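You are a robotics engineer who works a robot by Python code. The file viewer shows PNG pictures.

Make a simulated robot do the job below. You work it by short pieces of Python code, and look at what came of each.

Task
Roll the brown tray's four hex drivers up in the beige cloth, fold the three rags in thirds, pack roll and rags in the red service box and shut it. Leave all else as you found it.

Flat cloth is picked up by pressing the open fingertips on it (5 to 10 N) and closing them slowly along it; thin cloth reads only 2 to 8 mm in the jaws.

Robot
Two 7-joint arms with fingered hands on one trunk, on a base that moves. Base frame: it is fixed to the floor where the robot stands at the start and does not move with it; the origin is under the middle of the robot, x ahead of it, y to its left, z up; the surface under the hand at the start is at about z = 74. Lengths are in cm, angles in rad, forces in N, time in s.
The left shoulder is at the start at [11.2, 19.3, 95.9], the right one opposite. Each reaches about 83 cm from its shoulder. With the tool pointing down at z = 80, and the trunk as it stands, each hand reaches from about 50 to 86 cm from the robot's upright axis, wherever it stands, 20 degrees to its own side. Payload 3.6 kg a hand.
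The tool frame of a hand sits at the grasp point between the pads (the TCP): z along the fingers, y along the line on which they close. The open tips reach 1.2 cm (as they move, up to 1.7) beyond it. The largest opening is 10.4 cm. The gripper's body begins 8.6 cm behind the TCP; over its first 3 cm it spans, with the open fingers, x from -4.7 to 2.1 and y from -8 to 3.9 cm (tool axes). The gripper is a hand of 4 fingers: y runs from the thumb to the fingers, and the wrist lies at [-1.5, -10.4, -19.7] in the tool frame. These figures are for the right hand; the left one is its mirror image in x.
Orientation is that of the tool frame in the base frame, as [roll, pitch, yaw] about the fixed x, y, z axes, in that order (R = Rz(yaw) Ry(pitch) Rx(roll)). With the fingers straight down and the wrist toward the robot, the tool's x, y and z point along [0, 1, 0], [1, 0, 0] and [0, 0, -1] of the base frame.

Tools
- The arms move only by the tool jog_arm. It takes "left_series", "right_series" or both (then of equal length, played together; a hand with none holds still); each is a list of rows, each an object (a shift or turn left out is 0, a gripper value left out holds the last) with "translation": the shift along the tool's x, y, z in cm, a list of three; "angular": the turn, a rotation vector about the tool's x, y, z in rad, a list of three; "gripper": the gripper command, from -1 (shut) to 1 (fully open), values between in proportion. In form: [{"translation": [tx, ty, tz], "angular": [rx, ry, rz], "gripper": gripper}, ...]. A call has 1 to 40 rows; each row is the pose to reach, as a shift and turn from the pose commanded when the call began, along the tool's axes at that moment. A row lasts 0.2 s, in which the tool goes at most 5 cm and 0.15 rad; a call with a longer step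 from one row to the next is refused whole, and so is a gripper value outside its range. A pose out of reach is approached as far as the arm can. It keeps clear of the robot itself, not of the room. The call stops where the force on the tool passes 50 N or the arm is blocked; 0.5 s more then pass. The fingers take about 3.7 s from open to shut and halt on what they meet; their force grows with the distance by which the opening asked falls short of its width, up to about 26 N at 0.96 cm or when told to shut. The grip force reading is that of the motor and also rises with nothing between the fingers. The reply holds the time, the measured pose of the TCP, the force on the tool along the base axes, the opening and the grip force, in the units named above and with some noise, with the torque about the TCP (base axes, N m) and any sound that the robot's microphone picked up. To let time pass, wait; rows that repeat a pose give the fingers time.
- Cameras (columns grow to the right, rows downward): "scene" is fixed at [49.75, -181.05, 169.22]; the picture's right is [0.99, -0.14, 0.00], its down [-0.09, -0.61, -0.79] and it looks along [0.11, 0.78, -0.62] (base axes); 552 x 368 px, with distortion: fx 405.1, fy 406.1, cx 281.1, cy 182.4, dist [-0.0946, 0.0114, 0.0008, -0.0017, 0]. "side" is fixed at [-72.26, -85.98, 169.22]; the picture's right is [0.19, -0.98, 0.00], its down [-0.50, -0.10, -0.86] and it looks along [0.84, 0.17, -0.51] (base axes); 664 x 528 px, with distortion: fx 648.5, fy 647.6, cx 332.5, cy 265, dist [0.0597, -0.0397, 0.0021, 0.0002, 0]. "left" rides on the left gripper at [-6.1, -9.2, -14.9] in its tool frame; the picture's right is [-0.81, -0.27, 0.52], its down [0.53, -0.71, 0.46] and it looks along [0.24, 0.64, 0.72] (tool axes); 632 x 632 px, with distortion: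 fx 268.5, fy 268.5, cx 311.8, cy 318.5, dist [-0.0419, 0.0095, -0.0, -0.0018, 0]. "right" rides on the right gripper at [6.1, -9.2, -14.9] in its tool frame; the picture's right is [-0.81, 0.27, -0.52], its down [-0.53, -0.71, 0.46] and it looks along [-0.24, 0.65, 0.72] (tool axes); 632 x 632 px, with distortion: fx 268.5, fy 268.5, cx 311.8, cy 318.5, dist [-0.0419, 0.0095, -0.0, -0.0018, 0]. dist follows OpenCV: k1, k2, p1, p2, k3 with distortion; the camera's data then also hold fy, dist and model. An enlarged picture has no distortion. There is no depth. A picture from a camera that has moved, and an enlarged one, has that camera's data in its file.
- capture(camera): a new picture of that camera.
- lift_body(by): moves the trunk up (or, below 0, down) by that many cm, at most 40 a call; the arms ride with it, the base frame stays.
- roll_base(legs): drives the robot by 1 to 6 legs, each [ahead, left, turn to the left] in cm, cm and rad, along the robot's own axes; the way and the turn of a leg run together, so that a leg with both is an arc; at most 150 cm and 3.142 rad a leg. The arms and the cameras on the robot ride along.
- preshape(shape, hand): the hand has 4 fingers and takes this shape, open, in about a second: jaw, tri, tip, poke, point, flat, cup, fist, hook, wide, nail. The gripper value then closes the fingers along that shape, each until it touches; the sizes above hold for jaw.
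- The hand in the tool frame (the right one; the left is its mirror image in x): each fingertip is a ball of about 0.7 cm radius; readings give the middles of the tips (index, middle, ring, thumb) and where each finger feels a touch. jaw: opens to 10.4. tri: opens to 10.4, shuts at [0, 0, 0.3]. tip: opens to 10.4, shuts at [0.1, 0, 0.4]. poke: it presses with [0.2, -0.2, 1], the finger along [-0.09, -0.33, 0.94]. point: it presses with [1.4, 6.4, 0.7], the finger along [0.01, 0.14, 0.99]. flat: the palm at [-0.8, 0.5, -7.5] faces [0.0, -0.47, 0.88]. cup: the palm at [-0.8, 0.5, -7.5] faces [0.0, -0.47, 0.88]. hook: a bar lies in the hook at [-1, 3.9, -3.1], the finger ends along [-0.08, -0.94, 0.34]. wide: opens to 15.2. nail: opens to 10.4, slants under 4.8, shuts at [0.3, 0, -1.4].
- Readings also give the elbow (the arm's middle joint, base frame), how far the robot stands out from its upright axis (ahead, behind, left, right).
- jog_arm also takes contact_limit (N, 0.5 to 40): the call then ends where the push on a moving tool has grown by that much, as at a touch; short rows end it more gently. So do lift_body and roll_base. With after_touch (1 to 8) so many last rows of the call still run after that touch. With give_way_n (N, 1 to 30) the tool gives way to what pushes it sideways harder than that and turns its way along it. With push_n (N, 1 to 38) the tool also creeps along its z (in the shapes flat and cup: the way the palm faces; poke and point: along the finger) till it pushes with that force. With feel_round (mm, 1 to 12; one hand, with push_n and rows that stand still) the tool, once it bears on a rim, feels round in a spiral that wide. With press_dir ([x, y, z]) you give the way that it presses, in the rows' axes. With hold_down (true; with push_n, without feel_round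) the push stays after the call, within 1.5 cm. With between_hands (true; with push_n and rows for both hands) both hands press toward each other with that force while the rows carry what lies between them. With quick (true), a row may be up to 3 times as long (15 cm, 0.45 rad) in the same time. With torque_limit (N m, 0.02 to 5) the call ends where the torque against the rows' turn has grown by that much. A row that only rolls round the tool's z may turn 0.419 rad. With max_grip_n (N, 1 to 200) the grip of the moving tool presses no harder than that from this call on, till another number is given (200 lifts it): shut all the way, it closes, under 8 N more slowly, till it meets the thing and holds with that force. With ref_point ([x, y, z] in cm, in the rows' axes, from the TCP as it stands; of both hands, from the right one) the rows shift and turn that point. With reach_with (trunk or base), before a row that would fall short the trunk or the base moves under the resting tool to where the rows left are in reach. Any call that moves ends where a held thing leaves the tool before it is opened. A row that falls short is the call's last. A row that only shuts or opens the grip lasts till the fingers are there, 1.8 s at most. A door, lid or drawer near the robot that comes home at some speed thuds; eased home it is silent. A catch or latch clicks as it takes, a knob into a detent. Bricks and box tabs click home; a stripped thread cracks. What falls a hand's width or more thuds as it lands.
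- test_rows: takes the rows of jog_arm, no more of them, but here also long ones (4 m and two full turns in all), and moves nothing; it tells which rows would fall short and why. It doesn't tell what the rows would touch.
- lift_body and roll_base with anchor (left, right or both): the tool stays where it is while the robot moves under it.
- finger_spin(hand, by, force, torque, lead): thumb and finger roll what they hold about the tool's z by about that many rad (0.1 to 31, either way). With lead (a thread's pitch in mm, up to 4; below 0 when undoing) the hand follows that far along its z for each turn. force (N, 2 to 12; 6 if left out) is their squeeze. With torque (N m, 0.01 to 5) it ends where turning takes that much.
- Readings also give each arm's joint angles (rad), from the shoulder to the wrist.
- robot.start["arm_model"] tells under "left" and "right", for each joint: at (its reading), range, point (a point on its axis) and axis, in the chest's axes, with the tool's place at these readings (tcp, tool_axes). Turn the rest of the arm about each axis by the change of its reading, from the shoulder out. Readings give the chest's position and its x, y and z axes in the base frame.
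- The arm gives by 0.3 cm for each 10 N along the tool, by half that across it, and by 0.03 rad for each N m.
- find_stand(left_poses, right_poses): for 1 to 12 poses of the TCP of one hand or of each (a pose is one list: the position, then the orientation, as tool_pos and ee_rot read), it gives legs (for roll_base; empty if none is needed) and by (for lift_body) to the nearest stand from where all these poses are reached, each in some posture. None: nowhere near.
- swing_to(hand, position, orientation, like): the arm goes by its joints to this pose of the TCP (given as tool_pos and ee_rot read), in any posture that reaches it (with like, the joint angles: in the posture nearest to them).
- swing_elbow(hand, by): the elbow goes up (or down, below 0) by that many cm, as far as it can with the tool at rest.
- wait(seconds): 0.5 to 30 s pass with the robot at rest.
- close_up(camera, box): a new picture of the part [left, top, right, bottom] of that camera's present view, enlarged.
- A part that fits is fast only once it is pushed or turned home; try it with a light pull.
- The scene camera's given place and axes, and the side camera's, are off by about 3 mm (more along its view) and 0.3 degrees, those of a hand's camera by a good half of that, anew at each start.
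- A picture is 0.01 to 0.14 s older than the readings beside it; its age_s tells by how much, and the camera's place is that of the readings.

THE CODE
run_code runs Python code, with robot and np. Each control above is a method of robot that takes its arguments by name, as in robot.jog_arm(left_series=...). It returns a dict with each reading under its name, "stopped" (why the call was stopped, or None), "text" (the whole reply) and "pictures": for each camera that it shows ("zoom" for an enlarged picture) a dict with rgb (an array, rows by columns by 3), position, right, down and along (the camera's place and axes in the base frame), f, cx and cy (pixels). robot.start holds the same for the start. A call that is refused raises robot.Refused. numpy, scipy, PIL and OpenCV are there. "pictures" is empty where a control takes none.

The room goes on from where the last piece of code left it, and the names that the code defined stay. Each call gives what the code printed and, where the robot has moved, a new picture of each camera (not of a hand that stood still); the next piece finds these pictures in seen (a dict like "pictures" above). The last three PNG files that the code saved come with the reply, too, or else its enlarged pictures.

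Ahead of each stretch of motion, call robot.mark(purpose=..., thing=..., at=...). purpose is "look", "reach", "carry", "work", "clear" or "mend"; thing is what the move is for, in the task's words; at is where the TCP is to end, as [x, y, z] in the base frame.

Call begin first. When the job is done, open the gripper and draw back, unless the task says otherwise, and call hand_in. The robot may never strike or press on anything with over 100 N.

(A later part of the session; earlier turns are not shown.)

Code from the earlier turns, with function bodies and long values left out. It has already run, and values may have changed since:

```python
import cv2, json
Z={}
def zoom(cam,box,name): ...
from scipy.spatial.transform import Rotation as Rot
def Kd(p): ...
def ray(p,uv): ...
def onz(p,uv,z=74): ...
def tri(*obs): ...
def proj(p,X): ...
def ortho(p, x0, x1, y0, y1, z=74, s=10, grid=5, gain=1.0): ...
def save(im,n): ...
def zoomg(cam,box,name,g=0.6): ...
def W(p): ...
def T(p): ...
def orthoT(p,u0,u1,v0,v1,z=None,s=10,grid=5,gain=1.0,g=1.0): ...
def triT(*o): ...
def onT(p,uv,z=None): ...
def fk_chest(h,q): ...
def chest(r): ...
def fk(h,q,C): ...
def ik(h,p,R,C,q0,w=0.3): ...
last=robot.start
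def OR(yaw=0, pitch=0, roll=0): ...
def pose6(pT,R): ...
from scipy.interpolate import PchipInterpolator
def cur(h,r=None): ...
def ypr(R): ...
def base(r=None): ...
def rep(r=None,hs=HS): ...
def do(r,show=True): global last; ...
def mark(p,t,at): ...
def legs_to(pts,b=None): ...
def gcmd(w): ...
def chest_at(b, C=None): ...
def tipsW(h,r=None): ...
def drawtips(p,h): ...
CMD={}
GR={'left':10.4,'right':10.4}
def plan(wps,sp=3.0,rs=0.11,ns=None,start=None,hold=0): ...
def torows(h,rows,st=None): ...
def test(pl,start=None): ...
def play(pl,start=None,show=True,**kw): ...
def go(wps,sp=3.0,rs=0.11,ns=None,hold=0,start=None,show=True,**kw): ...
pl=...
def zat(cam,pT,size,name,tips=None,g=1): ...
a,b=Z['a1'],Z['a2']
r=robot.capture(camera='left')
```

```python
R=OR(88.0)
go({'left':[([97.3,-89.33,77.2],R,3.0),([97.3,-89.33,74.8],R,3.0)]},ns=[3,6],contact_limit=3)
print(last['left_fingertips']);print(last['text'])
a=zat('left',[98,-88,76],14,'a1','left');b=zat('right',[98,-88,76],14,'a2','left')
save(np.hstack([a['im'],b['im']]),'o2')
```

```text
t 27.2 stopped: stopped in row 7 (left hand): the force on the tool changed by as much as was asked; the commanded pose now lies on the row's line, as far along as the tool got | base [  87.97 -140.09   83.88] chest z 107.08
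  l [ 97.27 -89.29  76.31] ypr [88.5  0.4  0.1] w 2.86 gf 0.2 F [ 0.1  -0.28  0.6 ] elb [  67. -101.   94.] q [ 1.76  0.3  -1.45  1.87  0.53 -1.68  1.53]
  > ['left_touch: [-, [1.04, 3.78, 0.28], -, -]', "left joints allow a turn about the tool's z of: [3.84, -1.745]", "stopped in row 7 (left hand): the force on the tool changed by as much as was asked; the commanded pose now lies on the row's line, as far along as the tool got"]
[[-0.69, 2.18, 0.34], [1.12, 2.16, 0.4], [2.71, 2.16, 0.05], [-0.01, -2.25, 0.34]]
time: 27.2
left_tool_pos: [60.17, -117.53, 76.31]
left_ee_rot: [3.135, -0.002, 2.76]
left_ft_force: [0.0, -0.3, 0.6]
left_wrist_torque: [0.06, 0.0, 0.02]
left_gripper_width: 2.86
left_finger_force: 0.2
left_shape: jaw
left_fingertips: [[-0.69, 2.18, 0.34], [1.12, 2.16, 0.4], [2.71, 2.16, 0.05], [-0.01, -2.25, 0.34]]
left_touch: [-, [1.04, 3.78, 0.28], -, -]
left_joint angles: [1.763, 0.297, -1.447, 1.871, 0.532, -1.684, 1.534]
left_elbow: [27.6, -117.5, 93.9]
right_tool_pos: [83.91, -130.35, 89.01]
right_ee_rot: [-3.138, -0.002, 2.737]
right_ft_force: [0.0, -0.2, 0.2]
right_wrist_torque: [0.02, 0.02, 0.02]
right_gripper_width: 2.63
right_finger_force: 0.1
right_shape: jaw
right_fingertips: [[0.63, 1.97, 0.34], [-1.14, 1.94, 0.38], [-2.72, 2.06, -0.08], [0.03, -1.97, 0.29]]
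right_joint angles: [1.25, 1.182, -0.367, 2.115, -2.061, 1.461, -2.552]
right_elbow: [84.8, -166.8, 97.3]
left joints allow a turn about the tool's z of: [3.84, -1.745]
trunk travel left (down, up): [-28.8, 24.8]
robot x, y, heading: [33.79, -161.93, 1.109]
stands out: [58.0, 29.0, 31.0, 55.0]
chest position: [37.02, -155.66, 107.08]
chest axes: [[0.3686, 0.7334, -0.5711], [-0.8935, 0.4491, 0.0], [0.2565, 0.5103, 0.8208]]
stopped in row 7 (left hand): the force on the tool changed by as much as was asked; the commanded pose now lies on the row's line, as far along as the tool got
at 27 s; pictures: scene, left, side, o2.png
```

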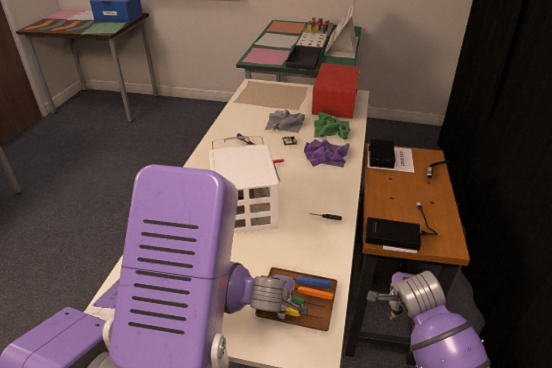

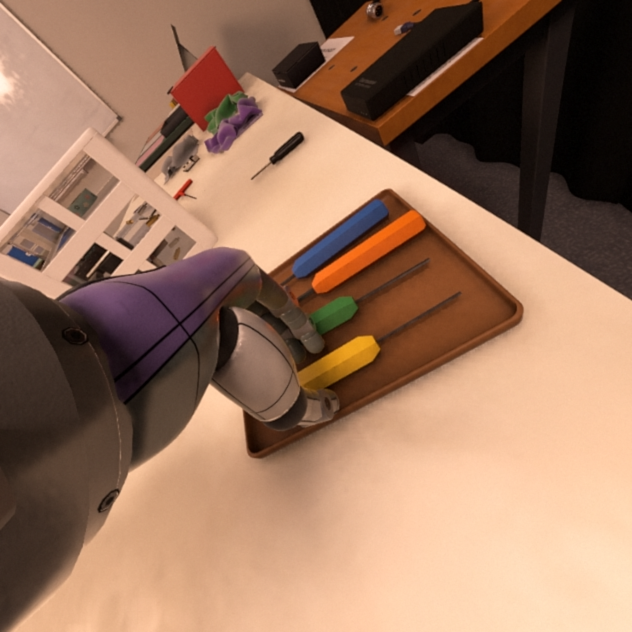

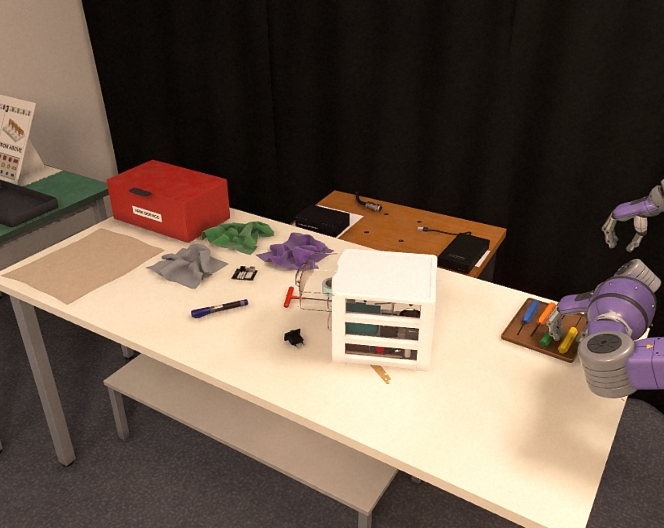

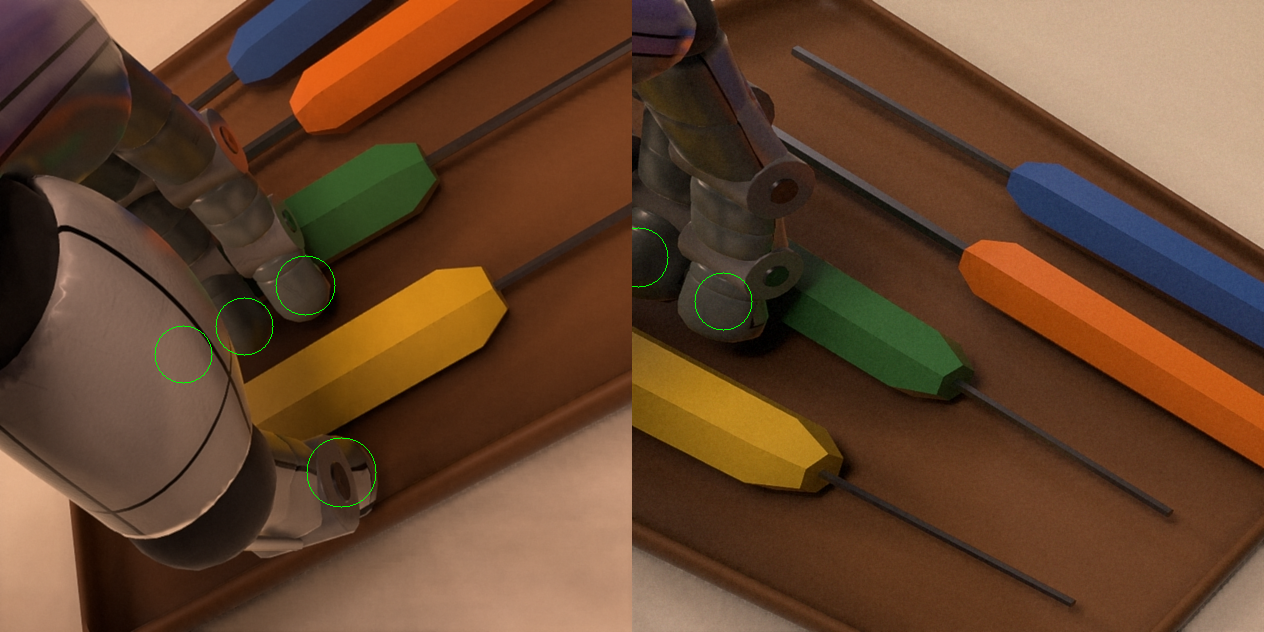

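```python
pr,Rr=cur('right')
a=zat('side',pr+[0,-2,4],16,'a1','right',g=.6)
b=zat('side',[97,-88,78],16,'a2','left',g=.8)
save(np.hstack([a['im'],b['im']]),'o2')
# right hand in its own y-z plane
def profile(p,h,x=0,s=40):
    P,R=cur(h);ys=8-(np.arange(16*s)+.5)/s;zs=-12+(np.arange(14*s)+.5)/s
    Zg,Yg=np.meshgrid(zs,ys,indexing='ij')
    X=W(P)+np.stack([np.full(Zg.size,x),Yg.ravel(),Zg.ravel()],1)@R.T
    uv=proj(p,X).astype(np.float32);im=cv2.remap(p['im'],uv[:,0].reshape(Zg.shape),uv[:,1].reshape(Zg.shape),cv2.INTER_CUBIC)
    for y in range(-8,9): cv2.line(im,((8-y)*s,0),((8-y)*s,14*s),(0,120,120),1);cv2.putText(im,str(y),((8-y)*s+2,12),0,.4,(0,255,255),1)
    for zz in range(-12,3): cv2.line(im,(0,(zz+12)*s),(16*s,(zz+12)*s),(0,120,120),1);cv2.putText(im,str(zz),(2,(zz+12)*s-2),0,.4,(0,255,255),1)
    return im
save(profile(a,'right',.6),'o1')
```

```text
at 27 s; pictures: o2.png, o1.png
```

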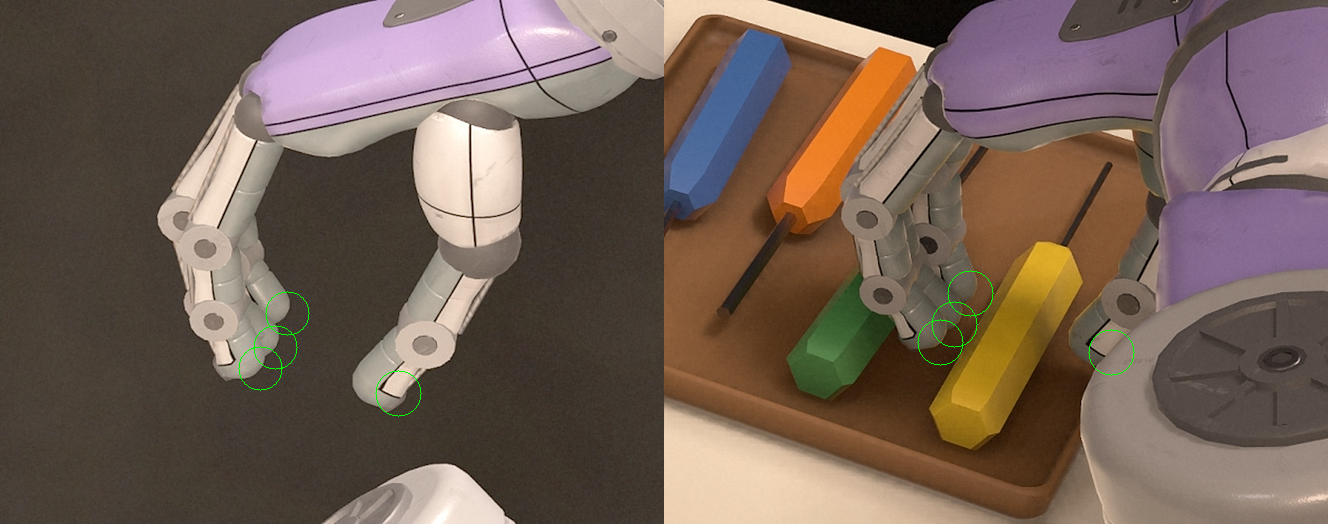

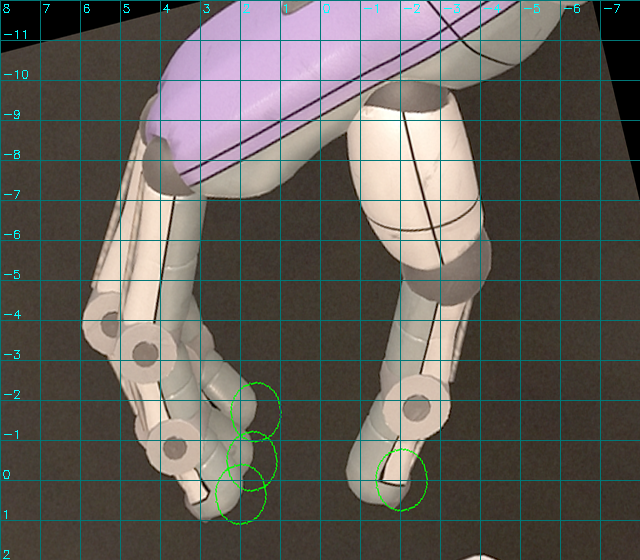

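```python
R=OR(88.0,11)
go({'left':[([97.3,-89.36,76.15],R,2.6),([97.3,-89.36,75.6],R,2.6)]},ns=[3,3],contact_limit=3)
print(last['left_fingertips'])
a=zat('left',[98,-88,76],14,'a1','left');b=zat('right',[98,-88,76],14,'a2','left')
save(np.hstack([a['im'],b['im']]),'o2')
```

```text
t 29.1 stopped: stopped in row 6 (left hand): the force on the tool changed by as much as was asked; the commanded pose now lies on the row's line, as far along as the tool got | base [  87.97 -140.09   83.88] chest z 107.08
  l [ 97.3  -89.33  76.  ] ypr [88.  10.6 -0.4] w 2.51 gf 0.0 F [0.24 1.37 1.6 ] elb [  66. -101.   93.] q [ 1.74  0.31 -1.54  1.95  0.31 -1.7   1.62]
  > ['left_touch: [-, -, -, [-0.31, -2.47, 0.87]]', "left joints allow a turn about the tool's z of: [4.363, -1.396]", "stopped in row 6 (left hand): the force on the tool changed by as much as was asked; the commanded pose now lies on the row's line, as far along as the tool got"]
[[-0.58, 2.07, 0.39], [1.13, 2.06, 0.43], [2.68, 2.14, -0.03], [0.02, -2.05, 0.34]]
at 29 s; pictures: scene, left, side, o2.png
```

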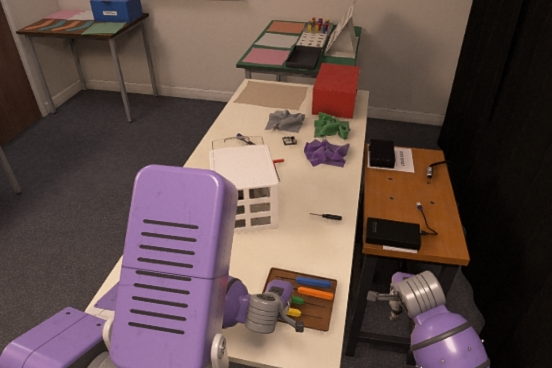

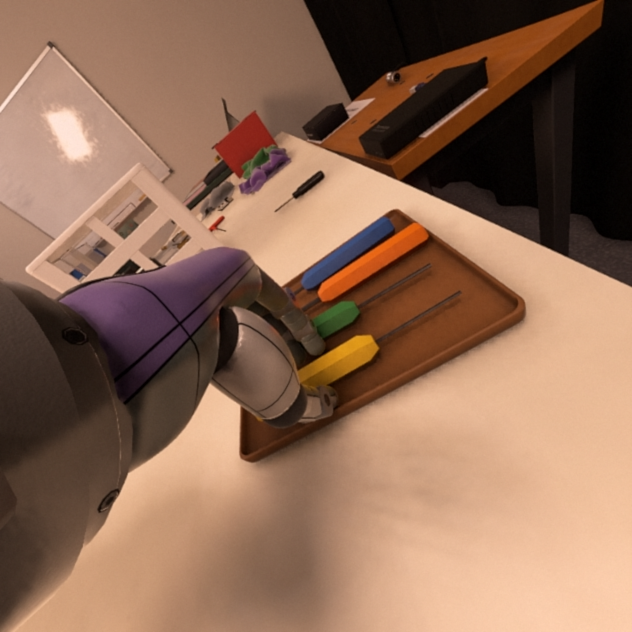

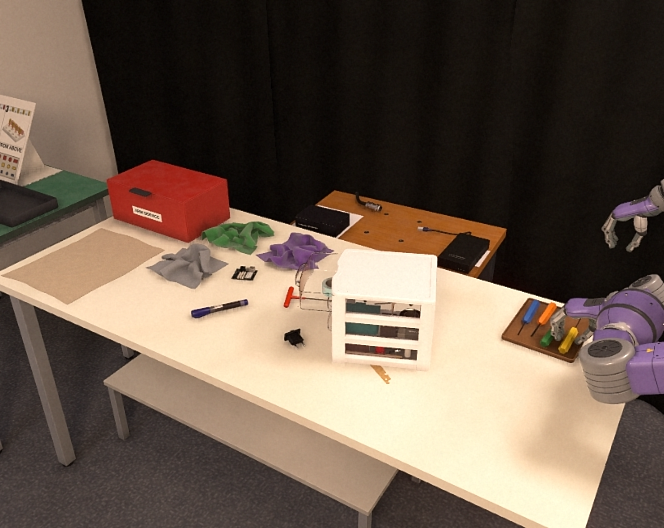

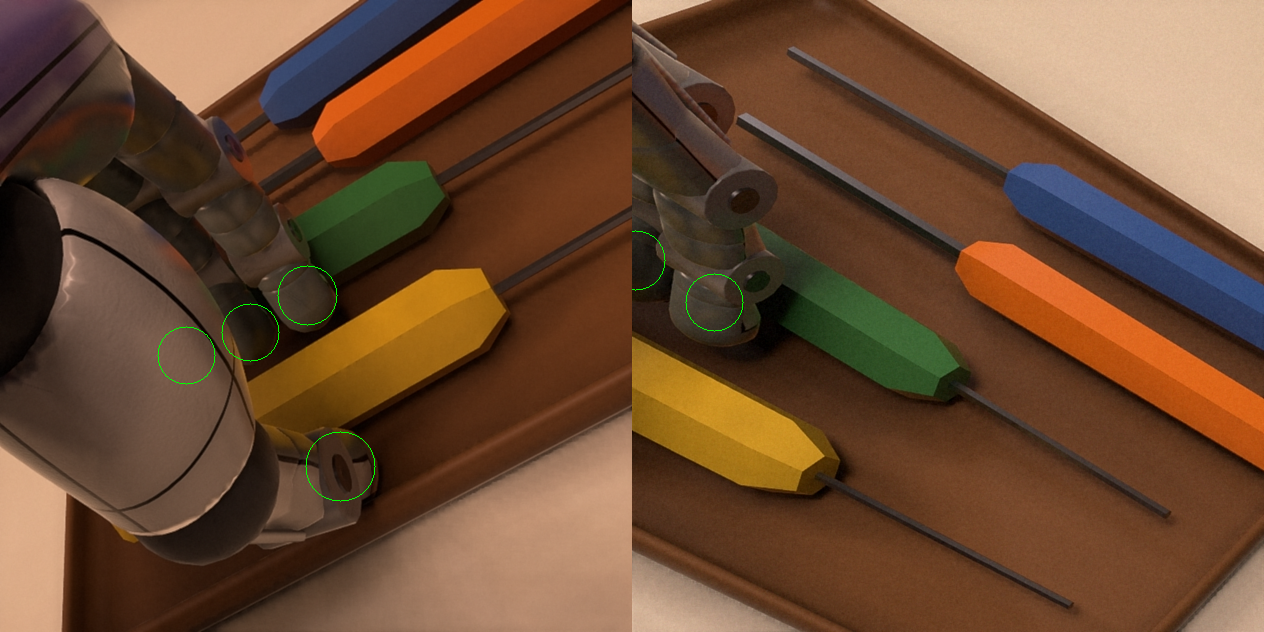

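```python
go({'left':[([97.3,-89.28,75.9],R,2.1),([97.3,-89.28,75.65],R,2.1)]},ns=[2,2],contact_limit=4)
print(last['left_fingertips'])
def shut(hs,f=12,n=1,**kw):
    hs=[hs] if isinstance(hs,str) else hs
    r=robot.jog_arm(**{h+'_series':[{'gripper':-1}]*n for h in hs},max_grip_n=f,**kw)
    do(r,False)
    for h in hs: GR[h]=0
    rep(last,hs);return r
shut('left',12,2)
print(last['left_fingertips'])
a=zat('left',[98,-88,76],14,'a1','left');b=zat('right',[98,-88,76],14,'a2','left')
save(np.hstack([a['im'],b['im']]),'o2')
```

```text
t 30.6 stopped: stopped in row 4 (left hand): the force on the tool changed by as much as was asked; the commanded pose now lies on the row's line, as far along as the tool got | base [  87.97 -140.09   83.88] chest z 107.08
  l [ 97.31 -89.29  75.98] ypr [88.1 11.   0.1] w 2.0 gf 0.0 F [0.69 1.   3.7 ] elb [  66. -101.   93.] q [ 1.74  0.3  -1.54  1.95  0.3  -1.71  1.61]
  > ['left_touch: [-, -, -, [-0.4, -2.11, 1.21]]', "left joints allow a turn about the tool's z of: [4.363, -1.396]", "stopped in row 4 (left hand): the force on the tool changed by as much as was asked; the commanded pose now lies on the row's line, as far along as the tool got"]
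[[-0.63, 1.82, 0.43], [1.1, 1.79, 0.41], [2.71, 1.93, -0.03], [-0.01, -1.76, 0.19]]
t 31.9 stopped: None | base [  87.97 -140.09   83.88] chest z 107.09
  l [ 97.32 -89.34  76.01] ypr [87.9 11.1  0.2] w 1.12 gf 12.0 F [-0.26  0.12  4.2 ] elb [  66. -101.   93.] q [ 1.74  0.3  -1.54  1.95  0.3  -1.71  1.61]
  > ['left_mean force: [0.14, 0.19, 4.27]', 'left_touch: [[-0.57, 0.83, 0.65], [1.22, 0.81, 0.48], [2.9, 0.7, 0.18], [0.01, -1.07, 0.42]]', 'right_mean force: [-0.11, -0.06, 0.14]', "left joints allow a turn about the tool's z of: [4.363, -1.396]"]
[[-0.59, 1.22, 0.39], [1.21, 1.31, 0.38], [2.79, 1.21, 0.07], [0.05, -1.61, 0.27]]
at 32 s; pictures: scene, left, side, o2.png
```

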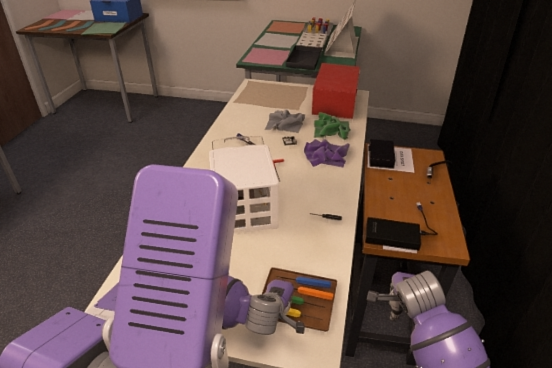

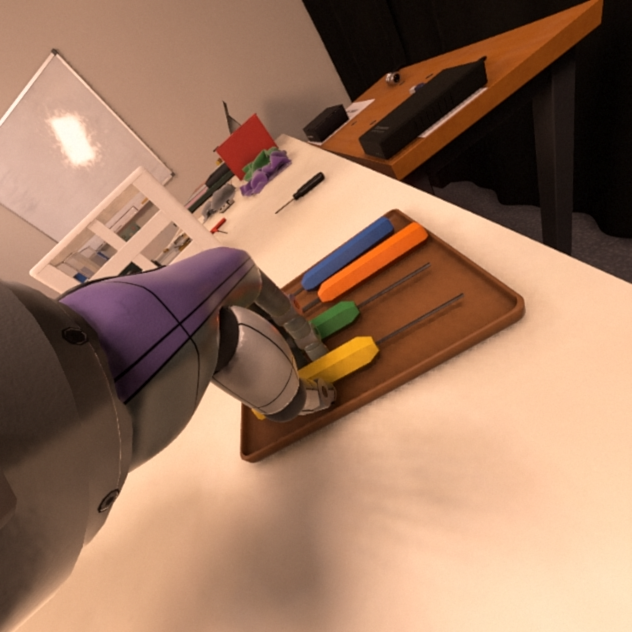

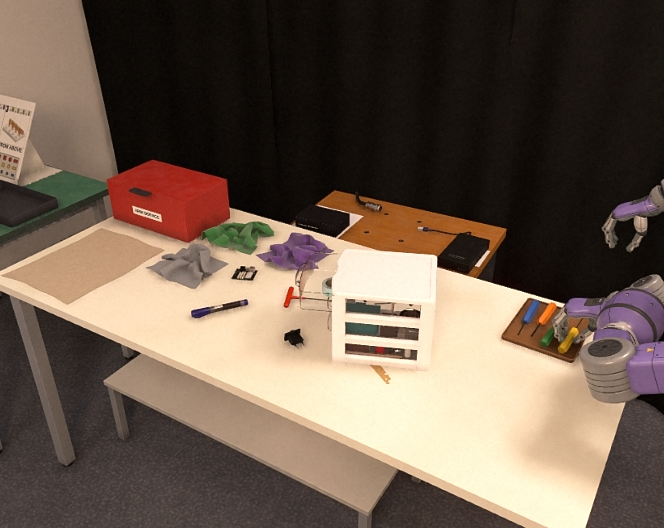

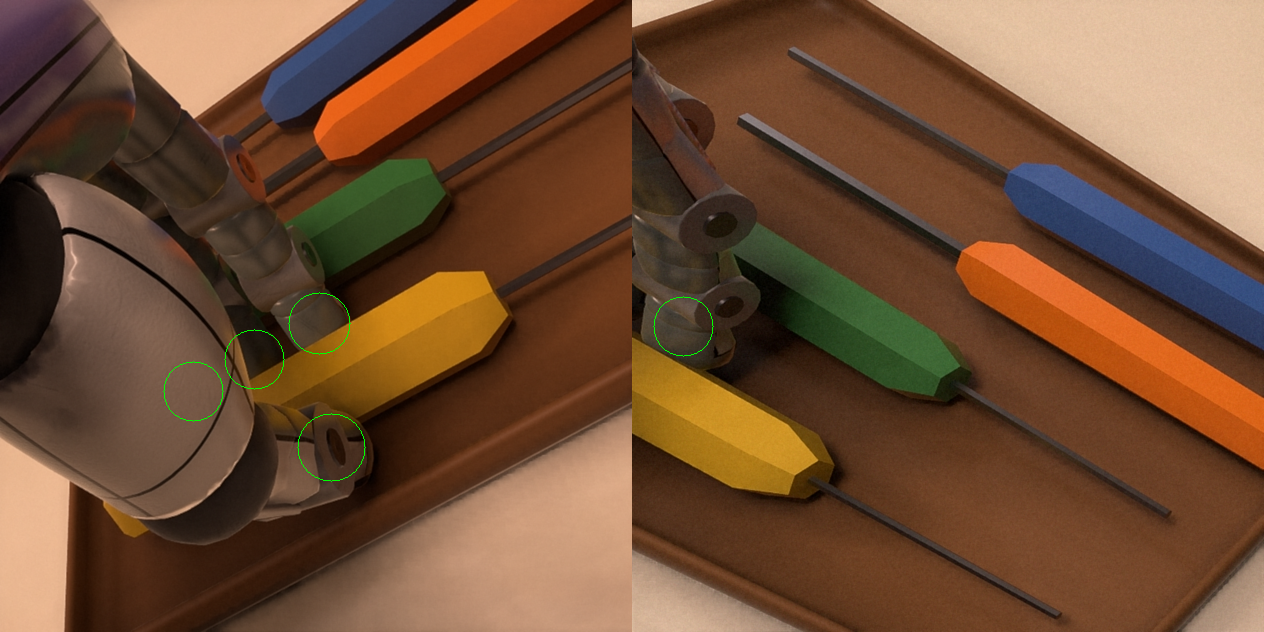

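```python
mark('carry','yellow hex driver',[70,-90,98])
go({'left':[([97.3,-89.34,79],None,None),([88,-89.5,84],None,None)]},ns=[5,6])
mark('reach','orange hex driver',[104,-82.05,76])
RR=OR(87,11)
pl=plan({'left':[([76,-90,92],OR(86,5),None),([70,-90,98],OR(84,3),None)],'right':[([108,-83.5,83],RR,2.5),([104,-82.1,78.3],RR,2.5)]})
play(pl)
a=zat('right',[103,-82,76],16,'a1','right');b=zat('left',cur('left')[0],18,'a2')
save(np.hstack([a['im'],b['im']]),'o2')
save(orthoT(a,90,112,-92,-72,z=75.25,s=28,grid=1),'o1')
```

```text
t 33.2 stopped: stopped in row 5 (left hand): the held thing left the tool; the commanded pose is now the measured one | base [  87.97 -140.09   83.88] chest z 107.08
  l [ 97.26 -89.31  78.69] ypr [87.9 11.   0.2] w 0.0 gf 4.4 F [ 0.21  0.29 -0.5 ] elb [  67. -101.   94.] q [ 1.77  0.3  -1.49  1.98  0.35 -1.76  1.58]
  > ["left joints allow a turn about the tool's z of: [4.363, -1.396]", 'stopped in row 5 (left hand): the held thing left the tool; the commanded pose is now the measured one']
t 36.5 stopped: None | base [  87.97 -140.09   83.88] chest z 107.11
  l [ 70.   -90.06  98.04] ypr [84.4  3.4 -0.1] w 0.0 gf 2.8 F [ 0.12  0.26 -0.1 ] elb [  43. -113.  106.] q [ 2.02  1.2  -0.95  2.29  1.22 -1.61  1.  ]
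  r [103.95 -82.08  78.29] ypr [87.  10.9  0.1] w 2.68 gf 0.0 F [-0.27  0.43  0.5 ] elb [ 125. -115.   87.] q [ 1.35  0.55 -0.85  1.93 -2.84  1.41 -2.27]
  > ["left joints allow a turn about the tool's z of: [3.665, -2.094]", "right joints allow a turn about the tool's z of: [5.411, -0.698]"]
at 38 s; pictures: scene, right, left, side, o2.png, o1.png
```

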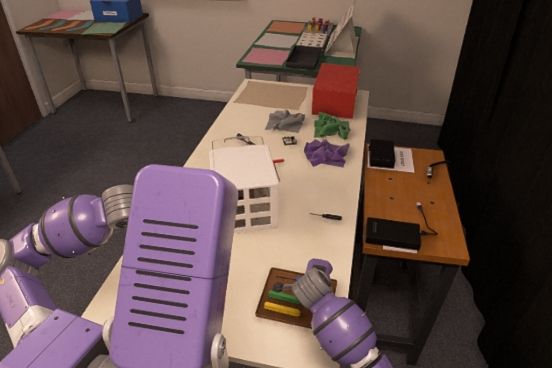

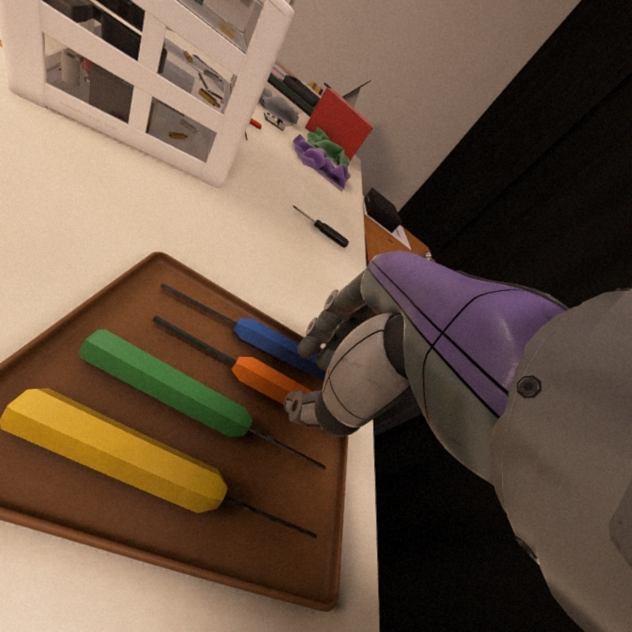

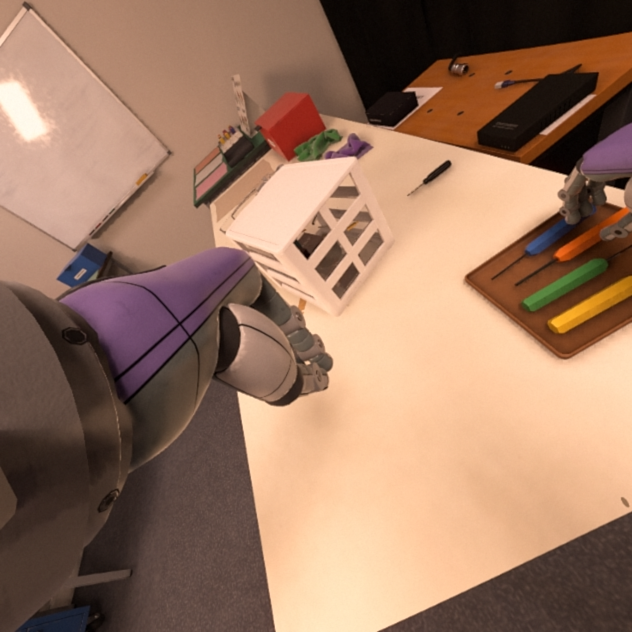

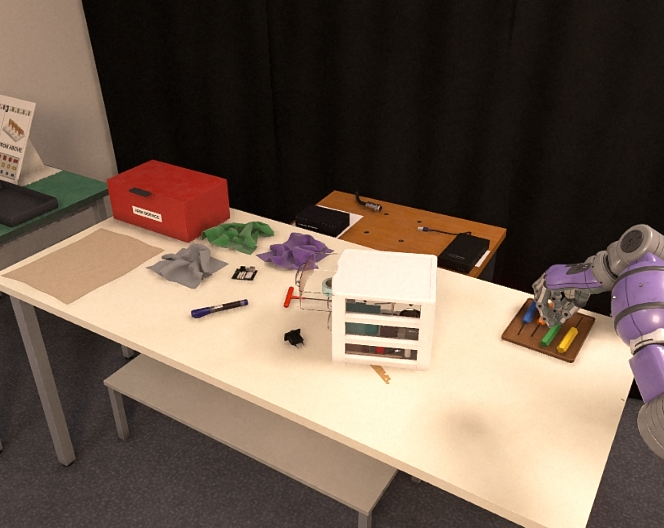

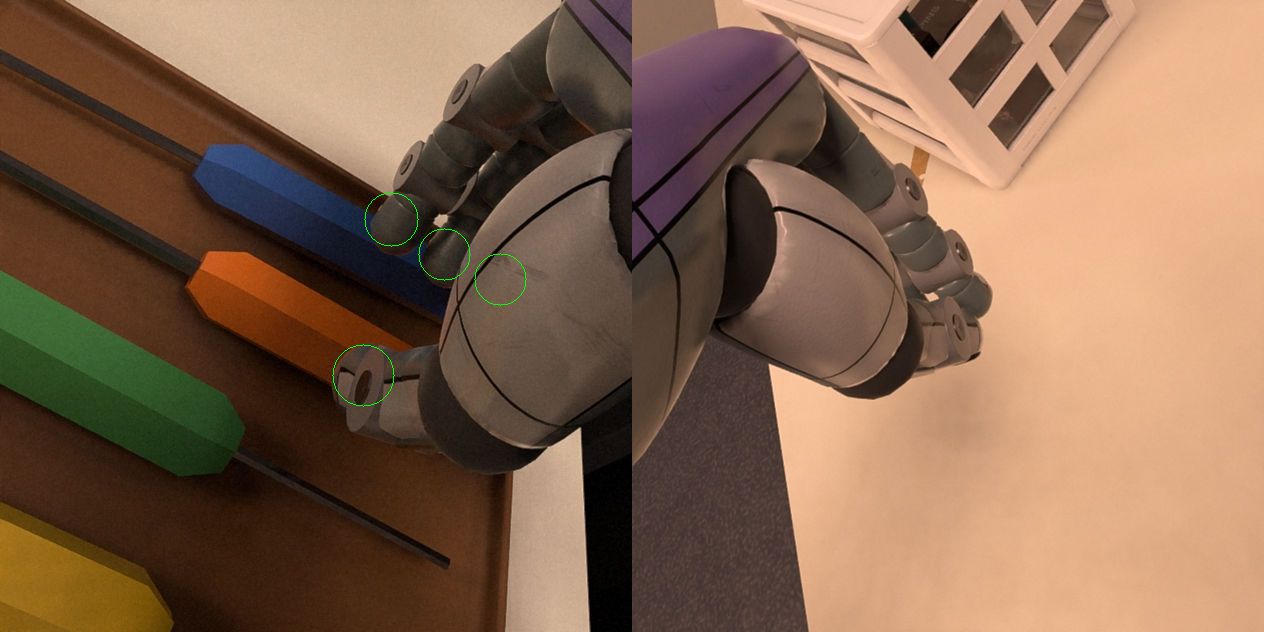

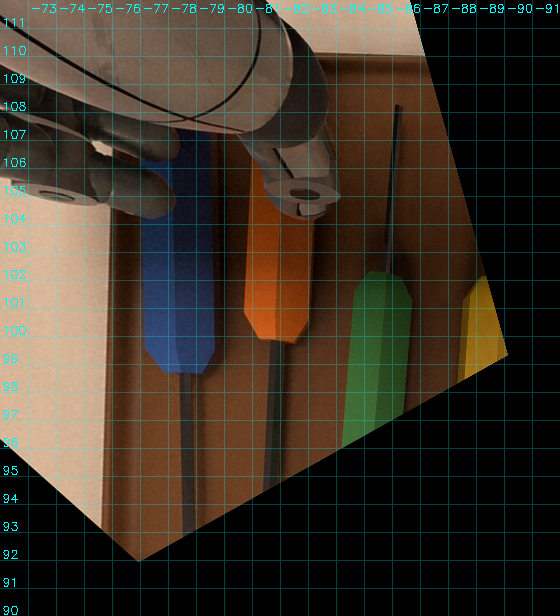

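```python
mark('reach','orange hex driver',[104,-83.4,75.5])
RR=OR(87,8)
go({'right':[([104,-82.1,77],RR,2.2),([104,-82.1,75.5],RR,2.2)]},ns=[2,5],contact_limit=2.5)
print(last['right_fingertips'])
a=zat('right',[103,-82,76],14,'a1','right');b=zat('left',[103,-82,76],14,'a2')
save(np.hstack([a['im'],b['im']]),'o2')
```

```text
t 40.9 stopped: stopped in row 7 (right hand): the force on the tool changed by as much as was asked; the commanded pose now lies on the row's line, as far along as the tool got | base [  87.97 -140.09   83.88] chest z 107.11
  r [104.04 -82.13  75.93] ypr [87.   8.2 -0.2] w 2.35 gf 0.0 F [-0.39  0.18  0.9 ] elb [ 124. -115.   86.] q [ 1.34  0.54 -0.87  1.88 -2.83  1.39 -2.28]
  > ['right_touch: [-, [-1.11, 3.32, 0.13], -, -]', "right joints allow a turn about the tool's z of: [5.76, -0.698]", "stopped in row 7 (right hand): the force on the tool changed by as much as was asked; the commanded pose now lies on the row's line, as far along as the tool got"]
[[0.58, 1.86, 0.41], [-1.15, 1.82, 0.35], [-2.72, 1.89, 0.01], [-0.04, -1.88, 0.24]]
at 43 s; pictures: scene, right, side, o2.png
```

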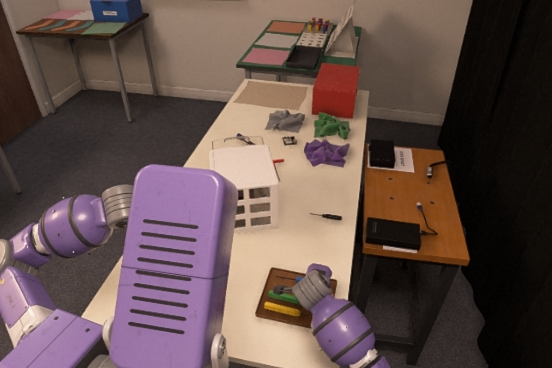

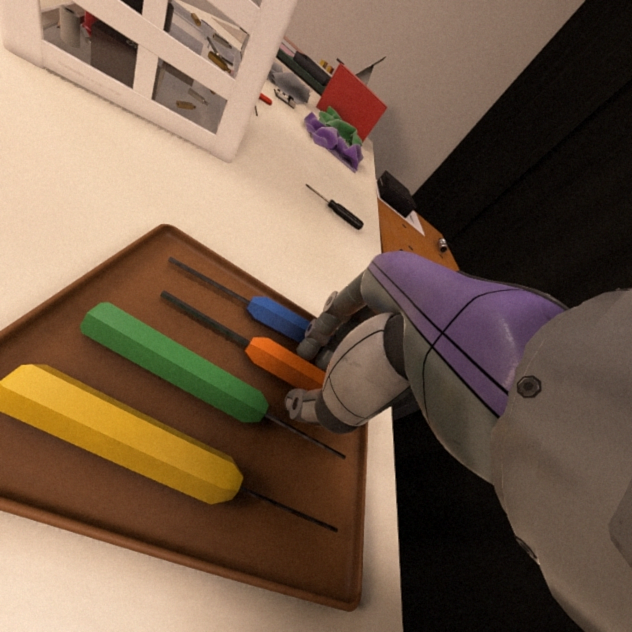

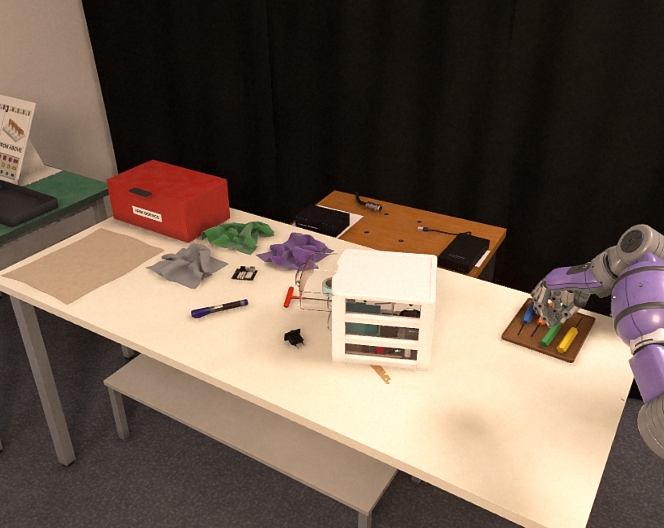

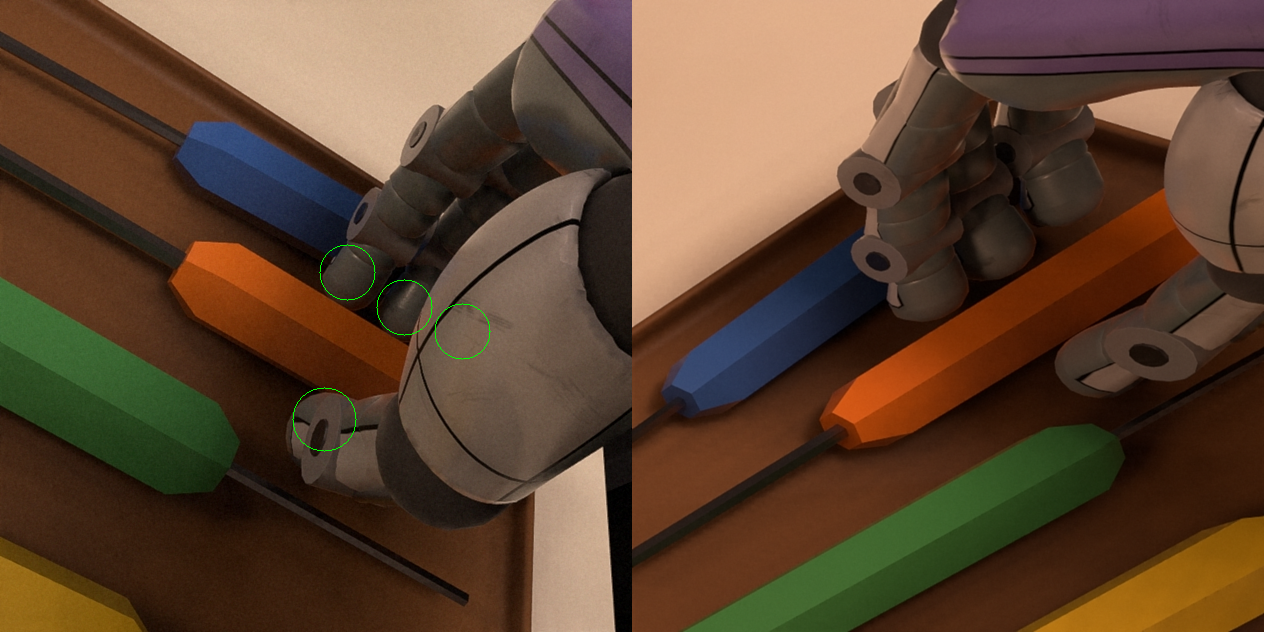

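```python
RR=OR(87,0)
go({'right':[([103.95,-83.5,75.95],OR(87,4),None),([103.95,-83.45,75.7],RR,None),([103.95,-83.45,75.2],RR,None)]},ns=[5,2,2],contact_limit=3)
print(last['right_fingertips'])
a=zat('right',[103,-83,76],14,'a1','right');b=zat('left',[103,-83,76],14,'a2')
save(np.hstack([a['im'],b['im']]),'o2')
```

```text
t 47.1 stopped: stopped in row 9 (right hand): the force on the tool changed by as much as was asked; the commanded pose now lies on the row's line, as far along as the tool got | base [  87.97 -140.09   83.88] chest z 107.1
  r [103.91 -83.43  75.61] ypr [86.9 -0.2  0.2] w 2.33 gf 0.0 F [ 0.03 -0.09  0.5 ] elb [ 124. -114.   87.] q [ 1.39  0.52 -0.87  1.83 -2.68  1.49 -2.31]
  > ["right joints allow a turn about the tool's z of: [2.443, -0.698]", "stopped in row 9 (right hand): the force on the tool changed by as much as was asked; the commanded pose now lies on the row's line, as far along as the tool got"]
[[0.58, 1.86, 0.41], [-1.15, 1.82, 0.35], [-2.72, 1.89, 0.01], [-0.04, -1.88, 0.24]]
at 49 s; pictures: scene, right, side, o2.png
```

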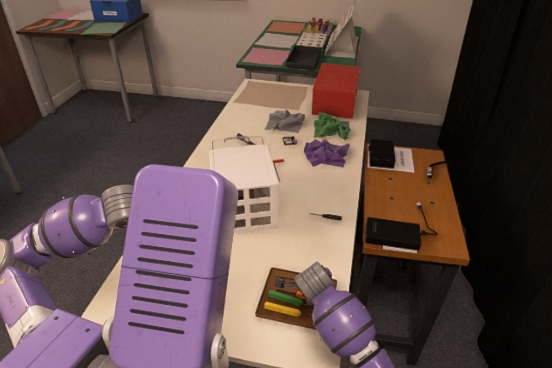

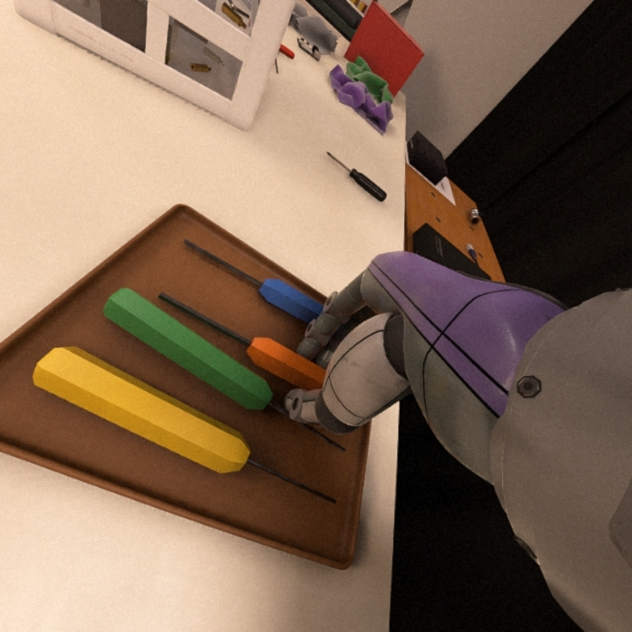

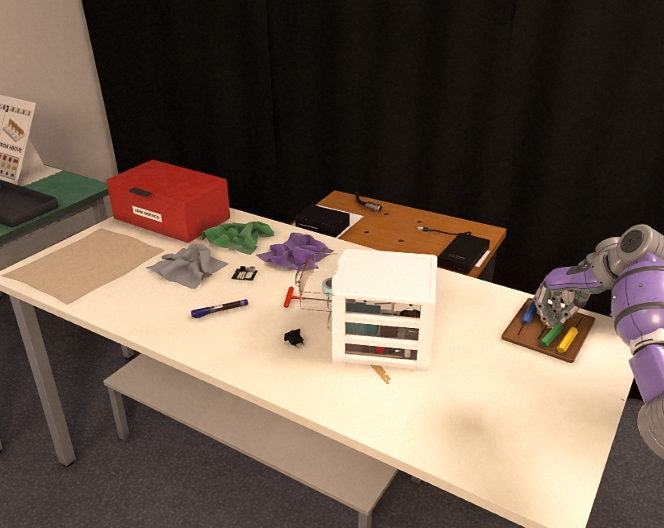

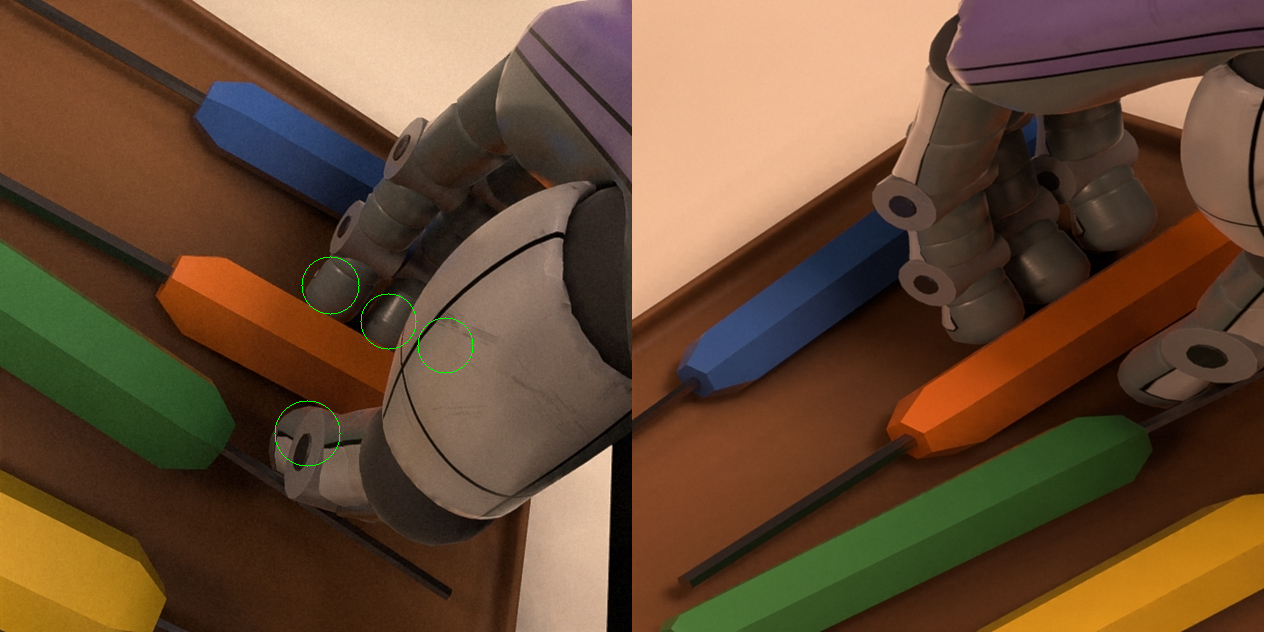

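```python
shut('right',8,2,push_n=2)
print(last['right_fingertips'])
mark('carry','orange hex driver',[124,-93,98])
p,_=cur('right')
r=go({'right':[(p+[0,0,4],None,None)]},ns=[6])
print(last['right_fingertips'])
a=zat('right',cur('right')[0],14,'a1','right');b=zat('left',cur('right')[0],14,'a2')
save(np.hstack([a['im'],b['im']]),'o2')
```

```text
t 52.0 stopped: None | base [  87.97 -140.09   83.88] chest z 107.11
  r [103.9  -83.44  75.58] ypr [87.  -0.1  0.2] w 1.9 gf 7.7 F [-0.19 -0.07  1.9 ] elb [ 124. -114.   87.] q [ 1.38  0.52 -0.87  1.83 -2.68  1.49 -2.31]
  > ['left_mean force: [0.07, -0.07, -0.23]', 'right_mean force: [-0.11, -0.2, 1.77]', 'right_touch: [[0.67, 1.06, 0.41], [-1.08, 0.86, 0.35], [-2.7, 0.8, 0.35], [0.11, -1.26, 0.34]]', "right joints allow a turn about the tool's z of: [2.443, -0.698]"]
[[0.64, 1.6, 0.25], [-1.08, 1.37, 0.45], [-2.78, 1.31, -0.01], [0.17, -1.69, 0.23]]
t 53.8 stopped: None | base [  87.97 -140.09   83.88] chest z 107.11
  r [103.93 -83.5   79.52] ypr [86.9 -0.1  0.2] w 1.87 gf 7.7 F [-0.03  0.09 -0.6 ] elb [ 124. -113.   89.] q [ 1.46  0.52 -0.84  1.87 -2.62  1.58 -2.31]
  > ['right_touch: [[0.63, 1.03, 0.31], [-1.12, 0.86, 0.21], [-2.61, 0.8, 0.3], [0.04, -1.08, 0.38]]', "right joints allow a turn about the tool's z of: [2.618, -0.698]"]
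[[0.53, 1.52, 0.24], [-1.04, 1.46, 0.39], [-2.78, 1.31, -0.01], [-0.02, -1.66, 0.19]]
at 55 s; pictures: scene, right, side, o2.png
```

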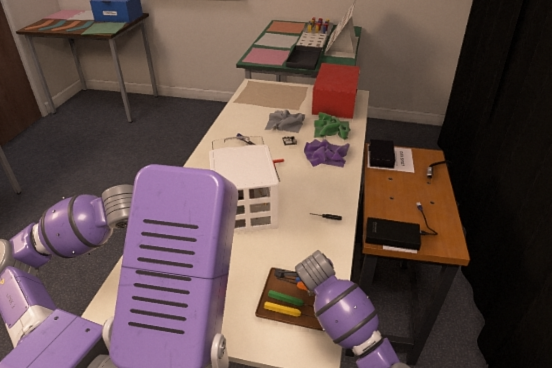

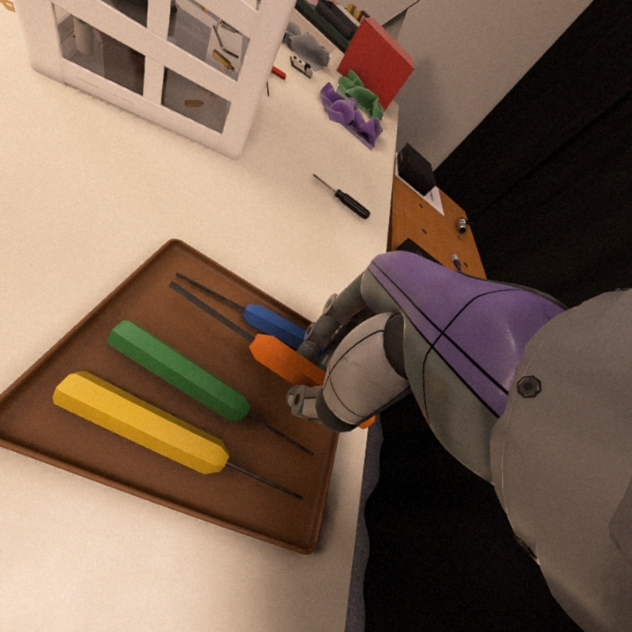

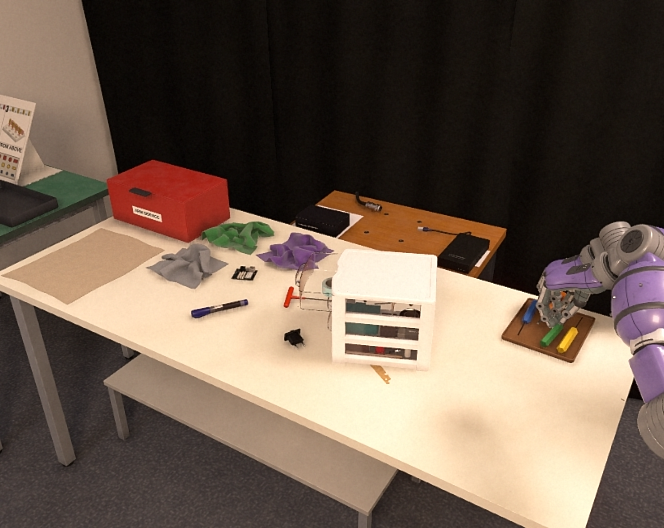

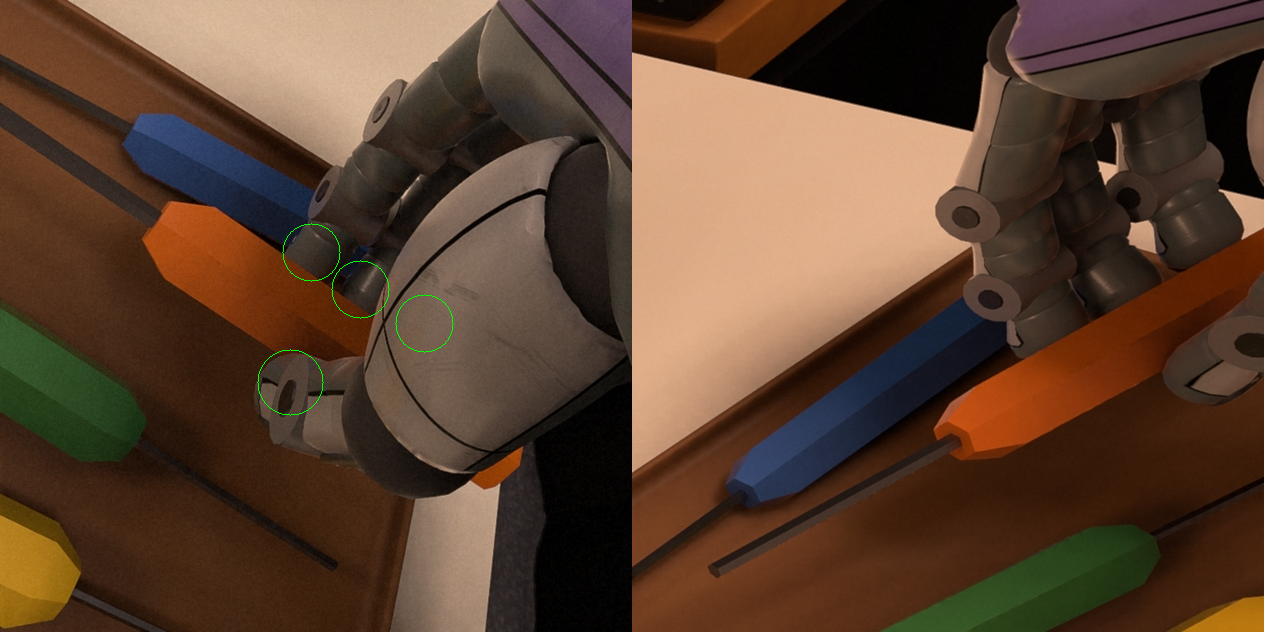

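```python
a=zat('right',[99,-86,75],28,'a1');b=zat('left',[99,-86,75],26,'a2')
save(np.hstack([orthoT(a,88,112,-96,-72,z=75.25,s=26,grid=1),orthoT(b,88,112,-96,-72,z=75.25,s=26,grid=1)]),'o1')
```

```text
at 59 s; pictures: o1.png
```

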